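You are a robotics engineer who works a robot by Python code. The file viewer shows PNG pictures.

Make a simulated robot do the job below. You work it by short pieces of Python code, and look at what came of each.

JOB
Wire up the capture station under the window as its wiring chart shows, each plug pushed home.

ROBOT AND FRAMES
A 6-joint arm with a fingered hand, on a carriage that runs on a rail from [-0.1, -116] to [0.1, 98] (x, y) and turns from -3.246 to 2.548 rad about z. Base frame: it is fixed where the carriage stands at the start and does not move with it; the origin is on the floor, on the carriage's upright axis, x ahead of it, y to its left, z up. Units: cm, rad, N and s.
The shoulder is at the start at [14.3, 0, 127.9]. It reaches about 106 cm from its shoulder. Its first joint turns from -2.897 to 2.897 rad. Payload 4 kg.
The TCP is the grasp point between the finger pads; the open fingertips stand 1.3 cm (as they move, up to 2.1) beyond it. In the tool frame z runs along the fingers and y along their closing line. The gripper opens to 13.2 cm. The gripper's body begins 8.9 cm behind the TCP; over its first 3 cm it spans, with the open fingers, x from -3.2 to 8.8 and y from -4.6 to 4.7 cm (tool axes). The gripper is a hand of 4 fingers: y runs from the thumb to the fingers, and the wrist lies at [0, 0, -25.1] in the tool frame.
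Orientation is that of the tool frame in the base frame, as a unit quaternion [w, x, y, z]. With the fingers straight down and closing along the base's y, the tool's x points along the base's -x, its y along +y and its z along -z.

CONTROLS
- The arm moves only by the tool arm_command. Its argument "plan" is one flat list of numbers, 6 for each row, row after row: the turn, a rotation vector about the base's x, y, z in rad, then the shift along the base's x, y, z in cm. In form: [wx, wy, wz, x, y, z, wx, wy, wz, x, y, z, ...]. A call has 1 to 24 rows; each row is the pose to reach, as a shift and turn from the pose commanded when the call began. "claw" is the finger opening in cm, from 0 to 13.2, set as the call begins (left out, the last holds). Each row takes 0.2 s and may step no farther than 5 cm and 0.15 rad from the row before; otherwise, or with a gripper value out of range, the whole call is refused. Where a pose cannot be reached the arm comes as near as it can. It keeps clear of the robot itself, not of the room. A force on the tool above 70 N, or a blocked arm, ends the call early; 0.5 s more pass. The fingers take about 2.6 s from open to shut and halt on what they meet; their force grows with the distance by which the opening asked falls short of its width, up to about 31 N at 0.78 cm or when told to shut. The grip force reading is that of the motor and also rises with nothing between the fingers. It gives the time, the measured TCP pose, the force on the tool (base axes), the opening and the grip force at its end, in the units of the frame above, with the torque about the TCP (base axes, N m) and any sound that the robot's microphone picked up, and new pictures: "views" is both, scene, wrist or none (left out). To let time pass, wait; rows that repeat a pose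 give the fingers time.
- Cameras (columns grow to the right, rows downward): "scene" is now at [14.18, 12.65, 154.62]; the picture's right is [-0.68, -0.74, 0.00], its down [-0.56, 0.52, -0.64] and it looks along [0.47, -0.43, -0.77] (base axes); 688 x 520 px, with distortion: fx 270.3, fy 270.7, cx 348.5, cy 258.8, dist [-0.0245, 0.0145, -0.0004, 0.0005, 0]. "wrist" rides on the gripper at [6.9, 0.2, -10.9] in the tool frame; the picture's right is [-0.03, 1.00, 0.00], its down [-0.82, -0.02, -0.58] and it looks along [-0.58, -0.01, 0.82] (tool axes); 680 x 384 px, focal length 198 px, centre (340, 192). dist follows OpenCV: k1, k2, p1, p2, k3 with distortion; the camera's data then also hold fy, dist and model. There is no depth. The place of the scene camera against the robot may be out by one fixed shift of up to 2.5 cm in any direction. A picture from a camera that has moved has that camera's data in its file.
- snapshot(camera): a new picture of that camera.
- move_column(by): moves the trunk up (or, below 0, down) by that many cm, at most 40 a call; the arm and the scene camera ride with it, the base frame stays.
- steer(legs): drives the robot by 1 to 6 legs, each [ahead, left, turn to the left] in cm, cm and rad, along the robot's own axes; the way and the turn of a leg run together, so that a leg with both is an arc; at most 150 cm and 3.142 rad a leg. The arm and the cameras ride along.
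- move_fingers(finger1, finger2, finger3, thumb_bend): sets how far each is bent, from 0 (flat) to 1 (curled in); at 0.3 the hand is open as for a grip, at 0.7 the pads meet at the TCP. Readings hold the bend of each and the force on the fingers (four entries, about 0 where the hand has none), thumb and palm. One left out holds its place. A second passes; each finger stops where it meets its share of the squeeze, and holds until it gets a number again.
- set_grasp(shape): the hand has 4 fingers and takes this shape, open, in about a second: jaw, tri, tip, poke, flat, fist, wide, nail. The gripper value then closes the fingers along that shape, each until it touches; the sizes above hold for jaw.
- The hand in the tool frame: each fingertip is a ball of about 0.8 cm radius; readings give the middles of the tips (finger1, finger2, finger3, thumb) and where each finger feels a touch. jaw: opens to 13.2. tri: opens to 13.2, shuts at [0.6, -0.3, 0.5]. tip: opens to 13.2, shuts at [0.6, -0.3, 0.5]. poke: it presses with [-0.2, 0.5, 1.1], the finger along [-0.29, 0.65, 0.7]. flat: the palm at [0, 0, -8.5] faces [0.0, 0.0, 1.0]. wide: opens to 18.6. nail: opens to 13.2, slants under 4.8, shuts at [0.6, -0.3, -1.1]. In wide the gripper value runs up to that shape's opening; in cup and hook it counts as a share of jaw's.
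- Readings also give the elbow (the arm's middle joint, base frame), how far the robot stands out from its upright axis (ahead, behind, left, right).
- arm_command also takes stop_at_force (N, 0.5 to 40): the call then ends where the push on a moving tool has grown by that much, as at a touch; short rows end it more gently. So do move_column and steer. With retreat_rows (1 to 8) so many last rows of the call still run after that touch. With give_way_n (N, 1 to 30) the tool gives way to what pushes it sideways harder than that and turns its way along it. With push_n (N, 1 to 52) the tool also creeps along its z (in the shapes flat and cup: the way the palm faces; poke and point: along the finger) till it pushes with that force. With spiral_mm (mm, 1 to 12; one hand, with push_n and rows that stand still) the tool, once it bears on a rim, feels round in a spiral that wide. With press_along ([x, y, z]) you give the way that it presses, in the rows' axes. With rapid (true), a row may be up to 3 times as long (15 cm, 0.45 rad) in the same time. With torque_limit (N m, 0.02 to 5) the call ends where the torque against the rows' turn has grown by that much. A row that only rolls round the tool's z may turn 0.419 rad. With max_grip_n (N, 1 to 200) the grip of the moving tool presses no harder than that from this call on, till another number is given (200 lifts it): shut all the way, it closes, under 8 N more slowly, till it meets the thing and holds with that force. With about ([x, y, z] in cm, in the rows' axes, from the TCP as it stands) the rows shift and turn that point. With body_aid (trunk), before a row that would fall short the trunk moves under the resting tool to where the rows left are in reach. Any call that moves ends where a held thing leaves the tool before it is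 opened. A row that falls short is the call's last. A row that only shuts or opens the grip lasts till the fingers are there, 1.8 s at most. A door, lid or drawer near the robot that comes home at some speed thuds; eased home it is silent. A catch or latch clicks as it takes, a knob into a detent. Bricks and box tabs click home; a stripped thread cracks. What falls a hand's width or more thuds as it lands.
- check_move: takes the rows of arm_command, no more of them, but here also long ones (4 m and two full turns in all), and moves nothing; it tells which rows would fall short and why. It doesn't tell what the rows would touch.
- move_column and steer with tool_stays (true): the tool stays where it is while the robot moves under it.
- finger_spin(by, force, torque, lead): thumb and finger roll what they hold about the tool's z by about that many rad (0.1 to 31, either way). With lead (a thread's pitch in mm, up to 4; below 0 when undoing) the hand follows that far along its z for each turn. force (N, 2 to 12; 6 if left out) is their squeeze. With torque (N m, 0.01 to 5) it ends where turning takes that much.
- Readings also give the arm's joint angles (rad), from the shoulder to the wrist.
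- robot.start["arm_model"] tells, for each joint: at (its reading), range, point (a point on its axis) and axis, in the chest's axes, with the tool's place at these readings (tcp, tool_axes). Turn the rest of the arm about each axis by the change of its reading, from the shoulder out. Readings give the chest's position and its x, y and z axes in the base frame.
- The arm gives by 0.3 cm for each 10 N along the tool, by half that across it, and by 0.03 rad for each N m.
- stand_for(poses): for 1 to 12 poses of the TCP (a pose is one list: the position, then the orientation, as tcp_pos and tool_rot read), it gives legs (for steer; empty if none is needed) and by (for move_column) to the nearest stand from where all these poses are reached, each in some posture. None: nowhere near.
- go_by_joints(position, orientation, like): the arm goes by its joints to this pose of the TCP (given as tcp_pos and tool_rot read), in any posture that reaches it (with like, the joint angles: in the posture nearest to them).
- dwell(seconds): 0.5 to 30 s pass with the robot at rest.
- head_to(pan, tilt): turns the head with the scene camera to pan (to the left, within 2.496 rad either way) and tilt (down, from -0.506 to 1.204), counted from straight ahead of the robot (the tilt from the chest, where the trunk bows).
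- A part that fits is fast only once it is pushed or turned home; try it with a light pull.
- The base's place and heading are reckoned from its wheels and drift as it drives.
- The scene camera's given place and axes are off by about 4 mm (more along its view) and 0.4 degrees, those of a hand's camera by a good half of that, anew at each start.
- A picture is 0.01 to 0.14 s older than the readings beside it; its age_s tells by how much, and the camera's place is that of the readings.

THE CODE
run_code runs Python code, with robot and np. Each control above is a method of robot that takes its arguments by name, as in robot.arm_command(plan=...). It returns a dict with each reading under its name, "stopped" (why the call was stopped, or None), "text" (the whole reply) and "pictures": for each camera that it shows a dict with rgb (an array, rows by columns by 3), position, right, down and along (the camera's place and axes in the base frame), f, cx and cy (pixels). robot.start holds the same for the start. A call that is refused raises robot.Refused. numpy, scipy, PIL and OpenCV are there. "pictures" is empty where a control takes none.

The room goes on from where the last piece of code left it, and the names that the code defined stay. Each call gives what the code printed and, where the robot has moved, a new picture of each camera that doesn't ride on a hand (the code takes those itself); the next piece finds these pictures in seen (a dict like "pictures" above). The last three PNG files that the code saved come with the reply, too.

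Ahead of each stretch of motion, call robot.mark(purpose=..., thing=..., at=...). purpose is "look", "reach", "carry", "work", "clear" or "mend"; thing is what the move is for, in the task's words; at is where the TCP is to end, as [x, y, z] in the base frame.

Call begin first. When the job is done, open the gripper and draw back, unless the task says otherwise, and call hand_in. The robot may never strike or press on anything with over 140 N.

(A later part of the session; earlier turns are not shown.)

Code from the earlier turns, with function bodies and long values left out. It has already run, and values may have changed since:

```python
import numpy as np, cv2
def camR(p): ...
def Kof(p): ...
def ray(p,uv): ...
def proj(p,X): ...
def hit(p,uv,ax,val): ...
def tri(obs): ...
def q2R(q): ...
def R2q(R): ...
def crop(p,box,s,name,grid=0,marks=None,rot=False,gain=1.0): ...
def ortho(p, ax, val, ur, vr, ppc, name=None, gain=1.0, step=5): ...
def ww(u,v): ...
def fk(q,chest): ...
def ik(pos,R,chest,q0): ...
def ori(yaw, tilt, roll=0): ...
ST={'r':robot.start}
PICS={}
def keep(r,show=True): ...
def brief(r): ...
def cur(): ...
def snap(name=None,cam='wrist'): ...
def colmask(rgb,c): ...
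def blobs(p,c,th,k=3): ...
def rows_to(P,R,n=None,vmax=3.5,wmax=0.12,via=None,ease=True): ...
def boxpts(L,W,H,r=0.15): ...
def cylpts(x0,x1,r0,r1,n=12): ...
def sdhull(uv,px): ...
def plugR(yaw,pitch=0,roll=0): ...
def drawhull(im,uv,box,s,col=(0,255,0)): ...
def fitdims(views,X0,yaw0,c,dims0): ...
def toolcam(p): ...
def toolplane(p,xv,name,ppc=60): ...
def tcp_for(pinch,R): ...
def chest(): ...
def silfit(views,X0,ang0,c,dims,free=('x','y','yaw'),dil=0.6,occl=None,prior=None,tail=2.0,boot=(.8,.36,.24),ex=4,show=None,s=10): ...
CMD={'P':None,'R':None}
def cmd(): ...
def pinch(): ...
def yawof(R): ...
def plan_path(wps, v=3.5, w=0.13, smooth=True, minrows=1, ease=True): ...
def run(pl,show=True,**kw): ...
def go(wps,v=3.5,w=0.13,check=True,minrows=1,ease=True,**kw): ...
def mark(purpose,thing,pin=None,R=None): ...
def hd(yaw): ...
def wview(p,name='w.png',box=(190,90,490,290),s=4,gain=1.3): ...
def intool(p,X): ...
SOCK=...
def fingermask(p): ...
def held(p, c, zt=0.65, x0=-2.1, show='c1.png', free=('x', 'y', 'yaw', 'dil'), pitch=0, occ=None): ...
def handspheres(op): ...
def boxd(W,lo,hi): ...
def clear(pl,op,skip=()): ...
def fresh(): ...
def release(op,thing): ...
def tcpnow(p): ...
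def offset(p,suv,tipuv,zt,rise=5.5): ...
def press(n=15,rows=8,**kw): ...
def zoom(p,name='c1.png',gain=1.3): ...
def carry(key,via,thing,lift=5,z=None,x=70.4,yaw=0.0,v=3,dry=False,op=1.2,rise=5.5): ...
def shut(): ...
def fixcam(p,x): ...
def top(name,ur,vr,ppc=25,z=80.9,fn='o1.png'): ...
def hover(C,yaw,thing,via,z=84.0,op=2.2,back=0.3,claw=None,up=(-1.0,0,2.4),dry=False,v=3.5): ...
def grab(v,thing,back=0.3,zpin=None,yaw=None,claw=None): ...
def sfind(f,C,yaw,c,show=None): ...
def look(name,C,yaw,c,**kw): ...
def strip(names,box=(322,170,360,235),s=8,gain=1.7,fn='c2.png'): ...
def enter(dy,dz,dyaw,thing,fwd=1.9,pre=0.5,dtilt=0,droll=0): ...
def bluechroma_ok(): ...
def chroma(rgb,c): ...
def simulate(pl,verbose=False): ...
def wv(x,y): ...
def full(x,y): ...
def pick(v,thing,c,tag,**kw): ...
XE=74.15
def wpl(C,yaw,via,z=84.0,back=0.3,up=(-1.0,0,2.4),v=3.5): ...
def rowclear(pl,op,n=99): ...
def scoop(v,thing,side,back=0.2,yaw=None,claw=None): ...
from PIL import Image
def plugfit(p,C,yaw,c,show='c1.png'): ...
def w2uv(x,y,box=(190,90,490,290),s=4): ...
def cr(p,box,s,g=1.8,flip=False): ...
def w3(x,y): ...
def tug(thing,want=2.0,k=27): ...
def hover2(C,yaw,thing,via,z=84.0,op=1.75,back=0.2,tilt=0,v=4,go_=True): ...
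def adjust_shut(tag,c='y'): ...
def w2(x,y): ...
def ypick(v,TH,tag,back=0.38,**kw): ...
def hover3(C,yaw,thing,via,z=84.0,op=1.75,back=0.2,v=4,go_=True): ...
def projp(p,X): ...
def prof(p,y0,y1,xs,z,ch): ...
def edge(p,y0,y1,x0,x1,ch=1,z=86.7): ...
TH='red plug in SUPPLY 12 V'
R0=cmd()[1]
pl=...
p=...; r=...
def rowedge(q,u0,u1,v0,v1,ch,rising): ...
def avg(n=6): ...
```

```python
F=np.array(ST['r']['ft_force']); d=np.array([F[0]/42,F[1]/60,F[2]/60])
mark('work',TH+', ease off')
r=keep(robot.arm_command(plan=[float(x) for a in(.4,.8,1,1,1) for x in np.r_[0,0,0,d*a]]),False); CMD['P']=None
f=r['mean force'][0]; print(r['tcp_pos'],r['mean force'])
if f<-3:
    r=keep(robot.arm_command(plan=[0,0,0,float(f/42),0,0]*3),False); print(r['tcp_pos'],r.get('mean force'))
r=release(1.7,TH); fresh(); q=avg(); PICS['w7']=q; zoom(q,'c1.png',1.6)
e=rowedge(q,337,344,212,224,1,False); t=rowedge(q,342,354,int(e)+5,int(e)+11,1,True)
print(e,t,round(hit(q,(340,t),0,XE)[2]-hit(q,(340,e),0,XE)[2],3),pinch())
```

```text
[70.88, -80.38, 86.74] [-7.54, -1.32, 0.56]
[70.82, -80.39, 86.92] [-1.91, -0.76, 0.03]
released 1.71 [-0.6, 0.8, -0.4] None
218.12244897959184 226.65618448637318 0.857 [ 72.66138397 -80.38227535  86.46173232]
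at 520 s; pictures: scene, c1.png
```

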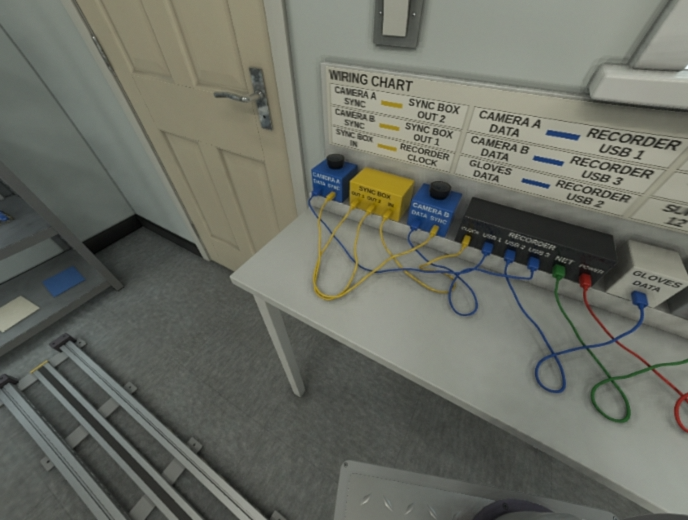

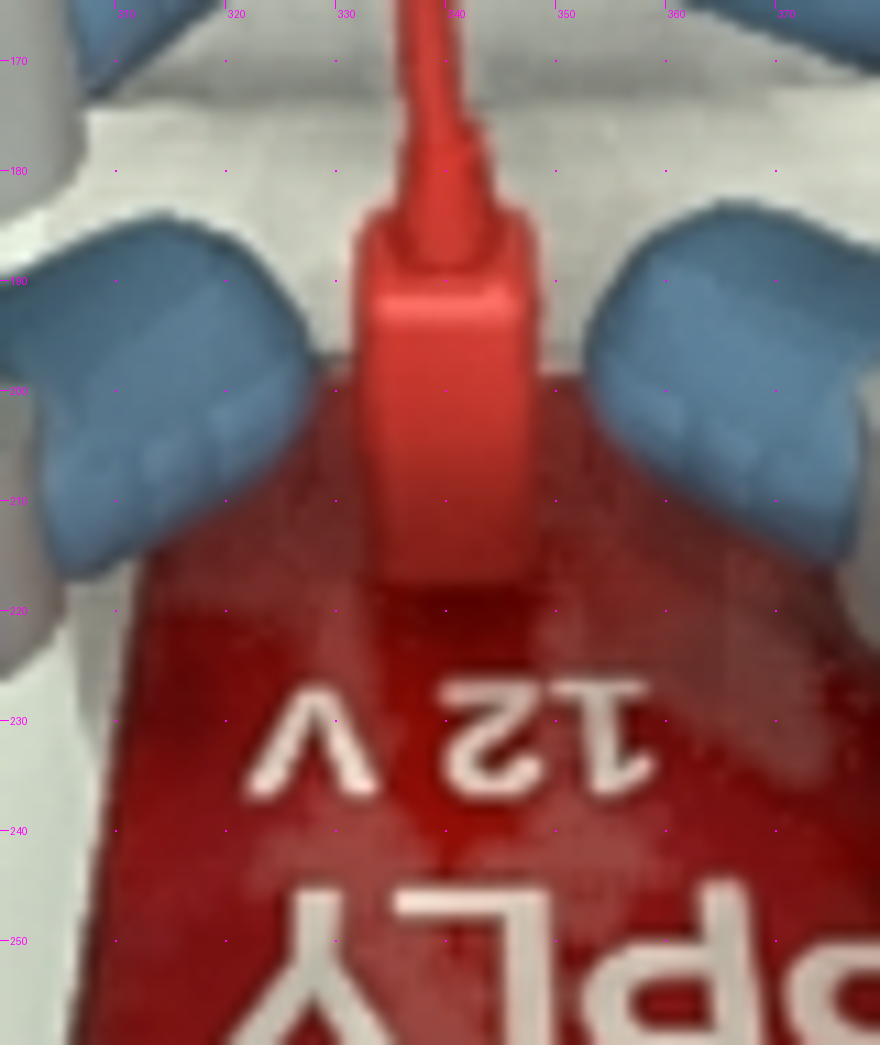

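```python
p1=PICS['w1m']
for k in ('position','right','down','along'): p1[k]=np.array(p1[k],float)
def ridge(p,y0,y1,x0,x1,ch):
    xs=np.linspace(x0,x1,141); v=prof(p,y0,y1,xs,86.7,ch); v=v-np.linspace(v[0],v[-1],len(v)); w=np.clip(v-0.5*v.max(),0,None); return (xs*w).sum()/w.sum()
print('picture 1: rear top highlight, rear bottom edge')
for n,(a,b),(c,d),ch in [('Async',(4.0,3.2),(2.75,2.55),2),('out1',(-2.7,-3.4),(-3.65,-3.75),2),('out2',(-6.7,-7.4),(-7.55,-7.62),2),('in',(-10.8,-11.4),(-11.55,-11.62),2),('Bsync',(-21.3,-22.1),(-21.0,-21.1),2),('clock',(-27.9,-28.6),(-27.3,-27.5),2),
                         ('Adata',(8.0,7.0),(6.5,6.25),0),('Bdata',(-17.1,-18.1),(-16.9,-17.05),0),('usb1',(-31.7,-32.7),(-31.0,-31.3),0),('usb2',(-35.7,-36.8),(-34.9,-35.3),0),('usb3',(-39.8,-40.9),(-38.9,-39.3),0)]:
    print(n,round(ridge(p1,a,b,71.7,72.4,1),3),round(edge(p1,c,d,71.05,71.9,ch),3))
for y0,y1,ch in [(5.5,4.6,0),(1.8,0.3,0),(-4.4,-6,2),(-8.2,-10.2,2),(-12,-13,2),(-15.4,-16.4,0),(-18.9,-20.4,0),(-25.4,-26.7,1),(-29.2,-30.5,1),(-33.5,-34.4,1),(-37.5,-38.3,1)]:
    print('foot',y0,round(edge(p1,y0,y1,72.6,73.5,ch),3))
p2=PICS['w2m']
print('picture 2')
for n,(a,b),(c,d),ch in [('usb1',(-32.9,-33.9),(-34.7,-35.0),0),('usb2',(-37,-38),(-38.6,-38.95),0),('usb3',(-41.1,-42.1),(-42.6,-42.9),0),('gl',(-56.9,-57.9),(-56.8,-56.95),0),('rnet',(-45.2,-46.2),(-46.65,-46.9),0),('dnet',(-64.5,-65.5),(-64.25,-64.45),0),('rpow',(-49.4,-50.1),(-50.45,-50.6),1),('dpow',(-68.8,-69.5),(-68.35,-68.5),1),('19V',(-75.4,-76.1),(-74.7,-74.95),1),('12V before',(-79.4,-80.1),(-78.55,-78.85),1)]:
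    print(n,round(ridge(p2,a,b,71.6,72.5,1),3),round(edge(p2,c,d,70.9,71.85,ch),3))
```

```text
picture 1: rear top highlight, rear bottom edge
Async 72.112 71.527
out1 72.058 71.501
out2 72.06 71.461
in 72.048 71.501
Bsync 72.078 71.488
clock 72.116 71.561
Adata 72.027 71.472
Bdata 71.985 71.443
usb1 72.043 71.546
usb2 72.08 71.587
usb3 72.146 71.556
foot 5.5 73.029
foot 1.8 73.045
foot -4.4 73.064
foot -8.2 73.079
foot -12 73.101
foot -15.4 73.037
foot -18.9 73.059
foot -25.4 73.075
foot -29.2 73.078
foot -33.5 73.066
foot -37.5 73.094
picture 2
usb1 71.907 71.334
usb2 71.95 71.37
usb3 71.985 71.37
gl 71.975 71.347
rnet 72.297 71.532
dnet 72.272 71.497
rpow 72.053 71.301
dpow 72.114 71.33
19V 72.07 71.343
12V before 71.977 71.244
at 520 s; pictures: none, as the robot has not moved
```

```python
P0=pinch(); R0=cmd()[1]; Z=(64.0,-72,103.0); RZ=ori(0,10)
w1=[(P0+[-0.15,0,1.7],R0),(P0+[-1.6,0,5.2],R0)]
pl1=plan_path(w1,v=3,ease=False); print(len(pl1)//6,clear(pl1,1.7),np.array(pl1).reshape(-1,6).round(2))
plall=plan_path(w1+[((68,-78,97.5),ori(0,6)),(Z,RZ)],v=3); print(len(plall)//6,clear(plall[12:],13.2),simulate(plall))
ck=robot.check_move(plan=[float(x) for x in plall]); print(ck['text'][:100])
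assert ck['text'].startswith('every row is in reach')
mark('clear',TH,Z,RZ)
r=run(pl1)
pl2=plan_path([((68,-78,97.5),ori(0,6)),(Z,RZ)],v=2.0); cl=clear(pl2,13.2); print(len(pl2)//6,cl,simulate(pl2))
assert min(cl.values(),default=1)>0.2
r=run(pl2,claw=13.2); fresh(); q=avg(); PICS['w8']=q
Image.fromarray(np.clip(q['rgb'][::-1,::-1]*1.25,0,255).astype(np.uint8)).resize((1700,960),Image.BICUBIC).save('w.png')
f=snap('w9','scene'); cr(f,(290,50,688,440),4,1.35).save('c1.png')
```

```text
2 {'dev': 0.97, '12V': 0.41, '19V': 0.95} [[ 0.    0.    0.   -0.57  0.    2.66]
 [ 0.    0.    0.   -1.6   0.    5.2 ]]
9 {} step 0.07 margin 0.48 minj6 0.83 q [ 1.08 -0.09  0.    2.09  0.18  0.98 -2.37]
every row is in reach
fingertips at the last pose, as now bent (base frame): [[60.5, -70.3, 102.2], 
t 520.8 stop None tcp [69.27, -80.15, 92.05] F [-0.7, -0.7, 0.3] T [-0.01, -0.01, -0.02] w 1.71 gf 0.0 q [1.059, 0.326, 0.0, 1.873, 0.045, 0.906, -2.292]
    {"joints allow a turn about the tool's z of": [5.236, -0.698]}
9 {} step 0.05 margin 0.48 minj6 0.91 q [ 1.08 -0.09  0.    2.09  0.18  0.98 -2.37]
t 523.0 stop None tcp [62.18, -72.09, 103.09] F [0.4, 0.0, -0.2] T [0.0, -0.02, 0.0] w 13.23 gf 0.0 q [1.086, -0.086, 0.0, 2.093, 0.182, 0.972, -2.375]
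    {"joints allow a turn about the tool's z of": [5.236, -0.524]}
at 523 s; pictures: scene, w.png, c1.png
```

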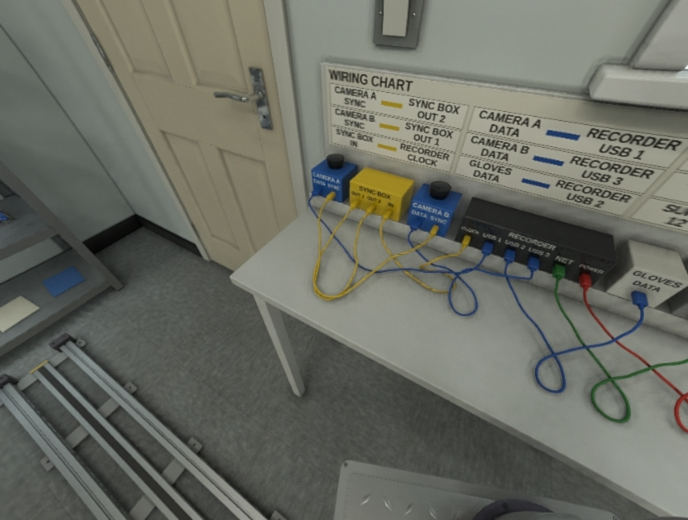

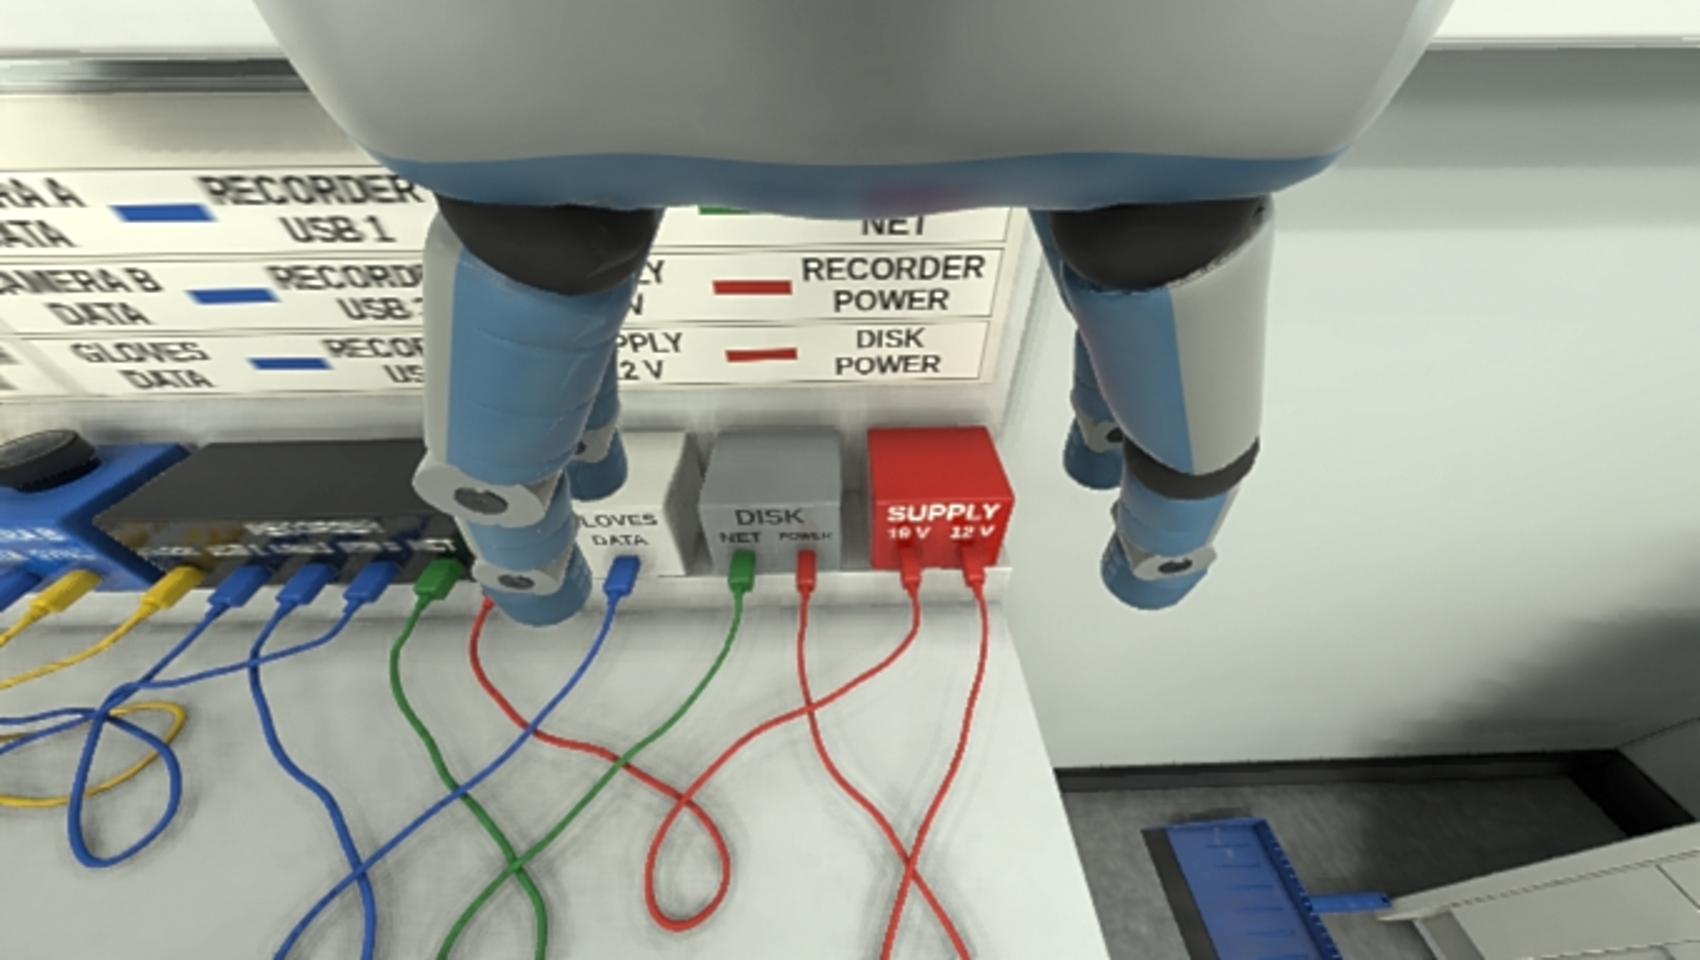

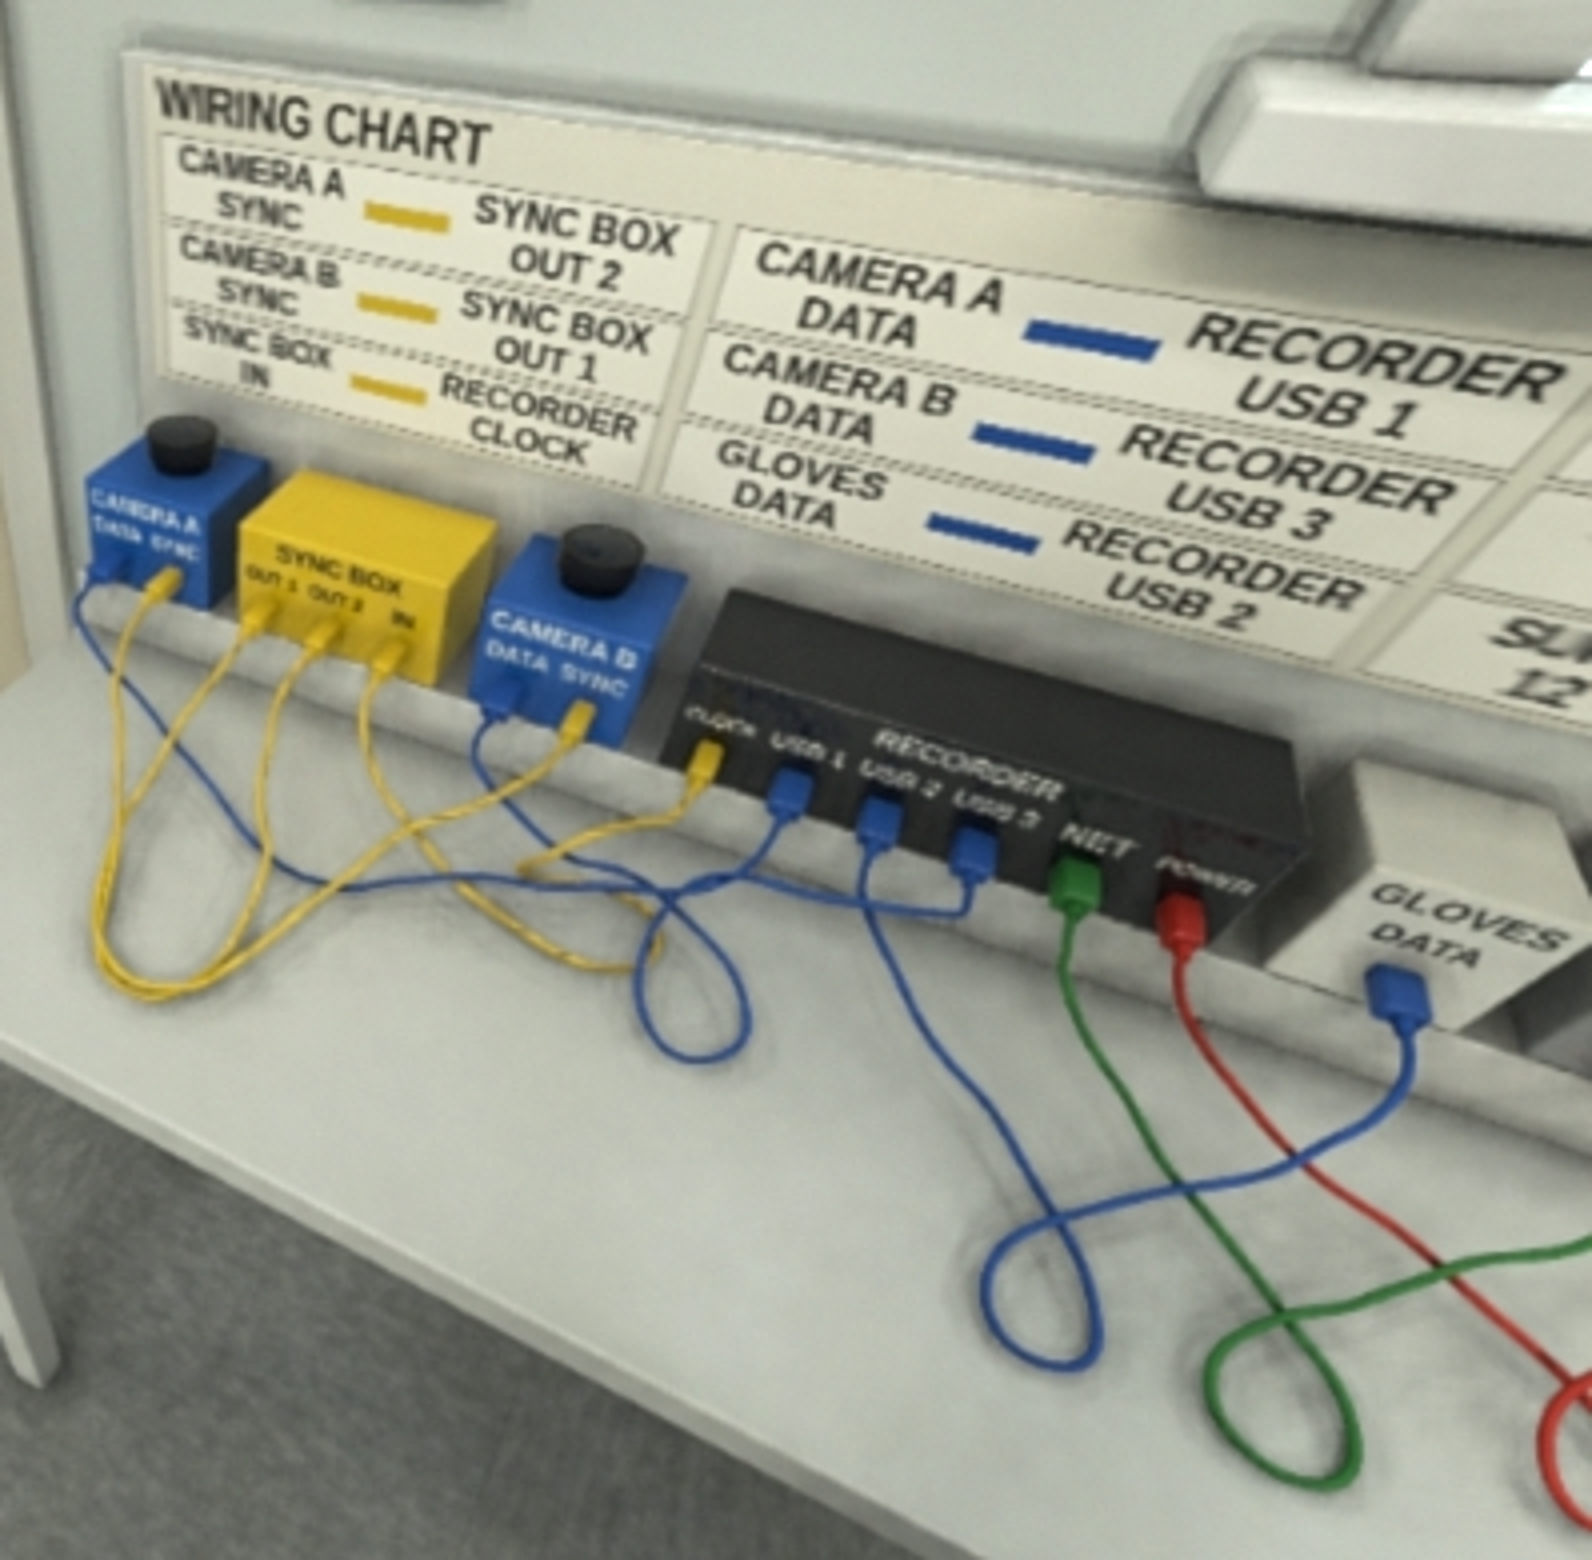

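```python
q=PICS['w8']
for k in ('position','right','down','along'): q[k]=np.array(q[k],float)
ortho(q,2,86.7,(-83,-55),(68.5,77),55,'o1.png',gain=1.3,step=1)
for n,(a,b) in [('dpow',(-69.0,-69.6)),('19V',(-75.9,-76.5)),('12V',(-79.9,-80.5))]:
    print(n,round(ridge(q,a,b,71.4,72.7,1),3))
```

```text
dpow 72.002
19V 72.002
12V 72.04
at 523 s; pictures: o1.png
```

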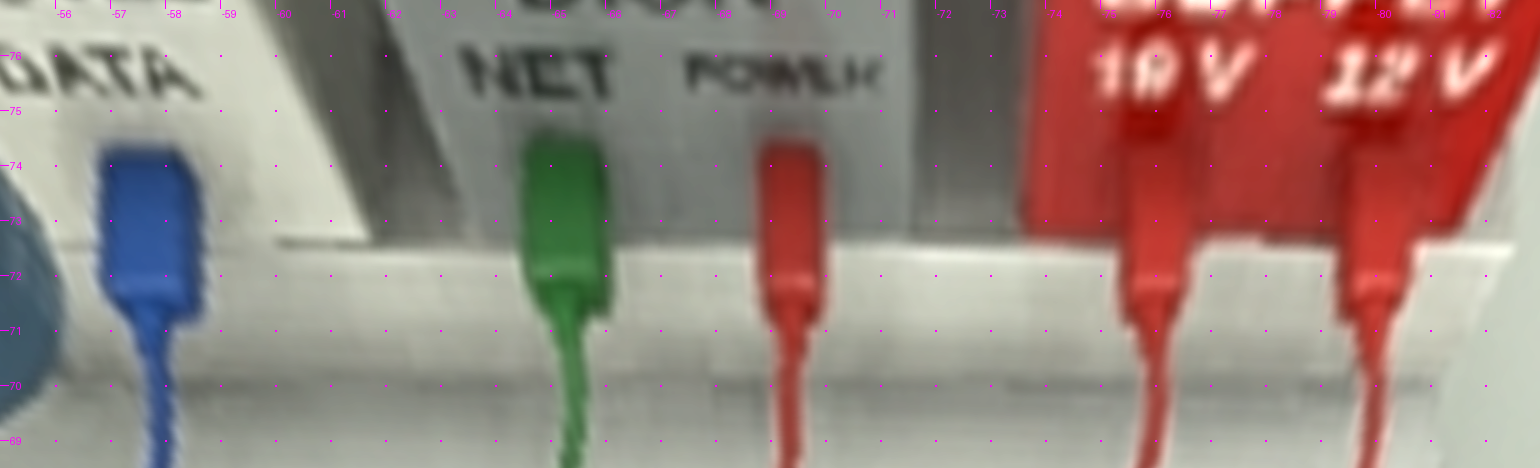

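Request:
hand_in()

```text
Handed in.
```

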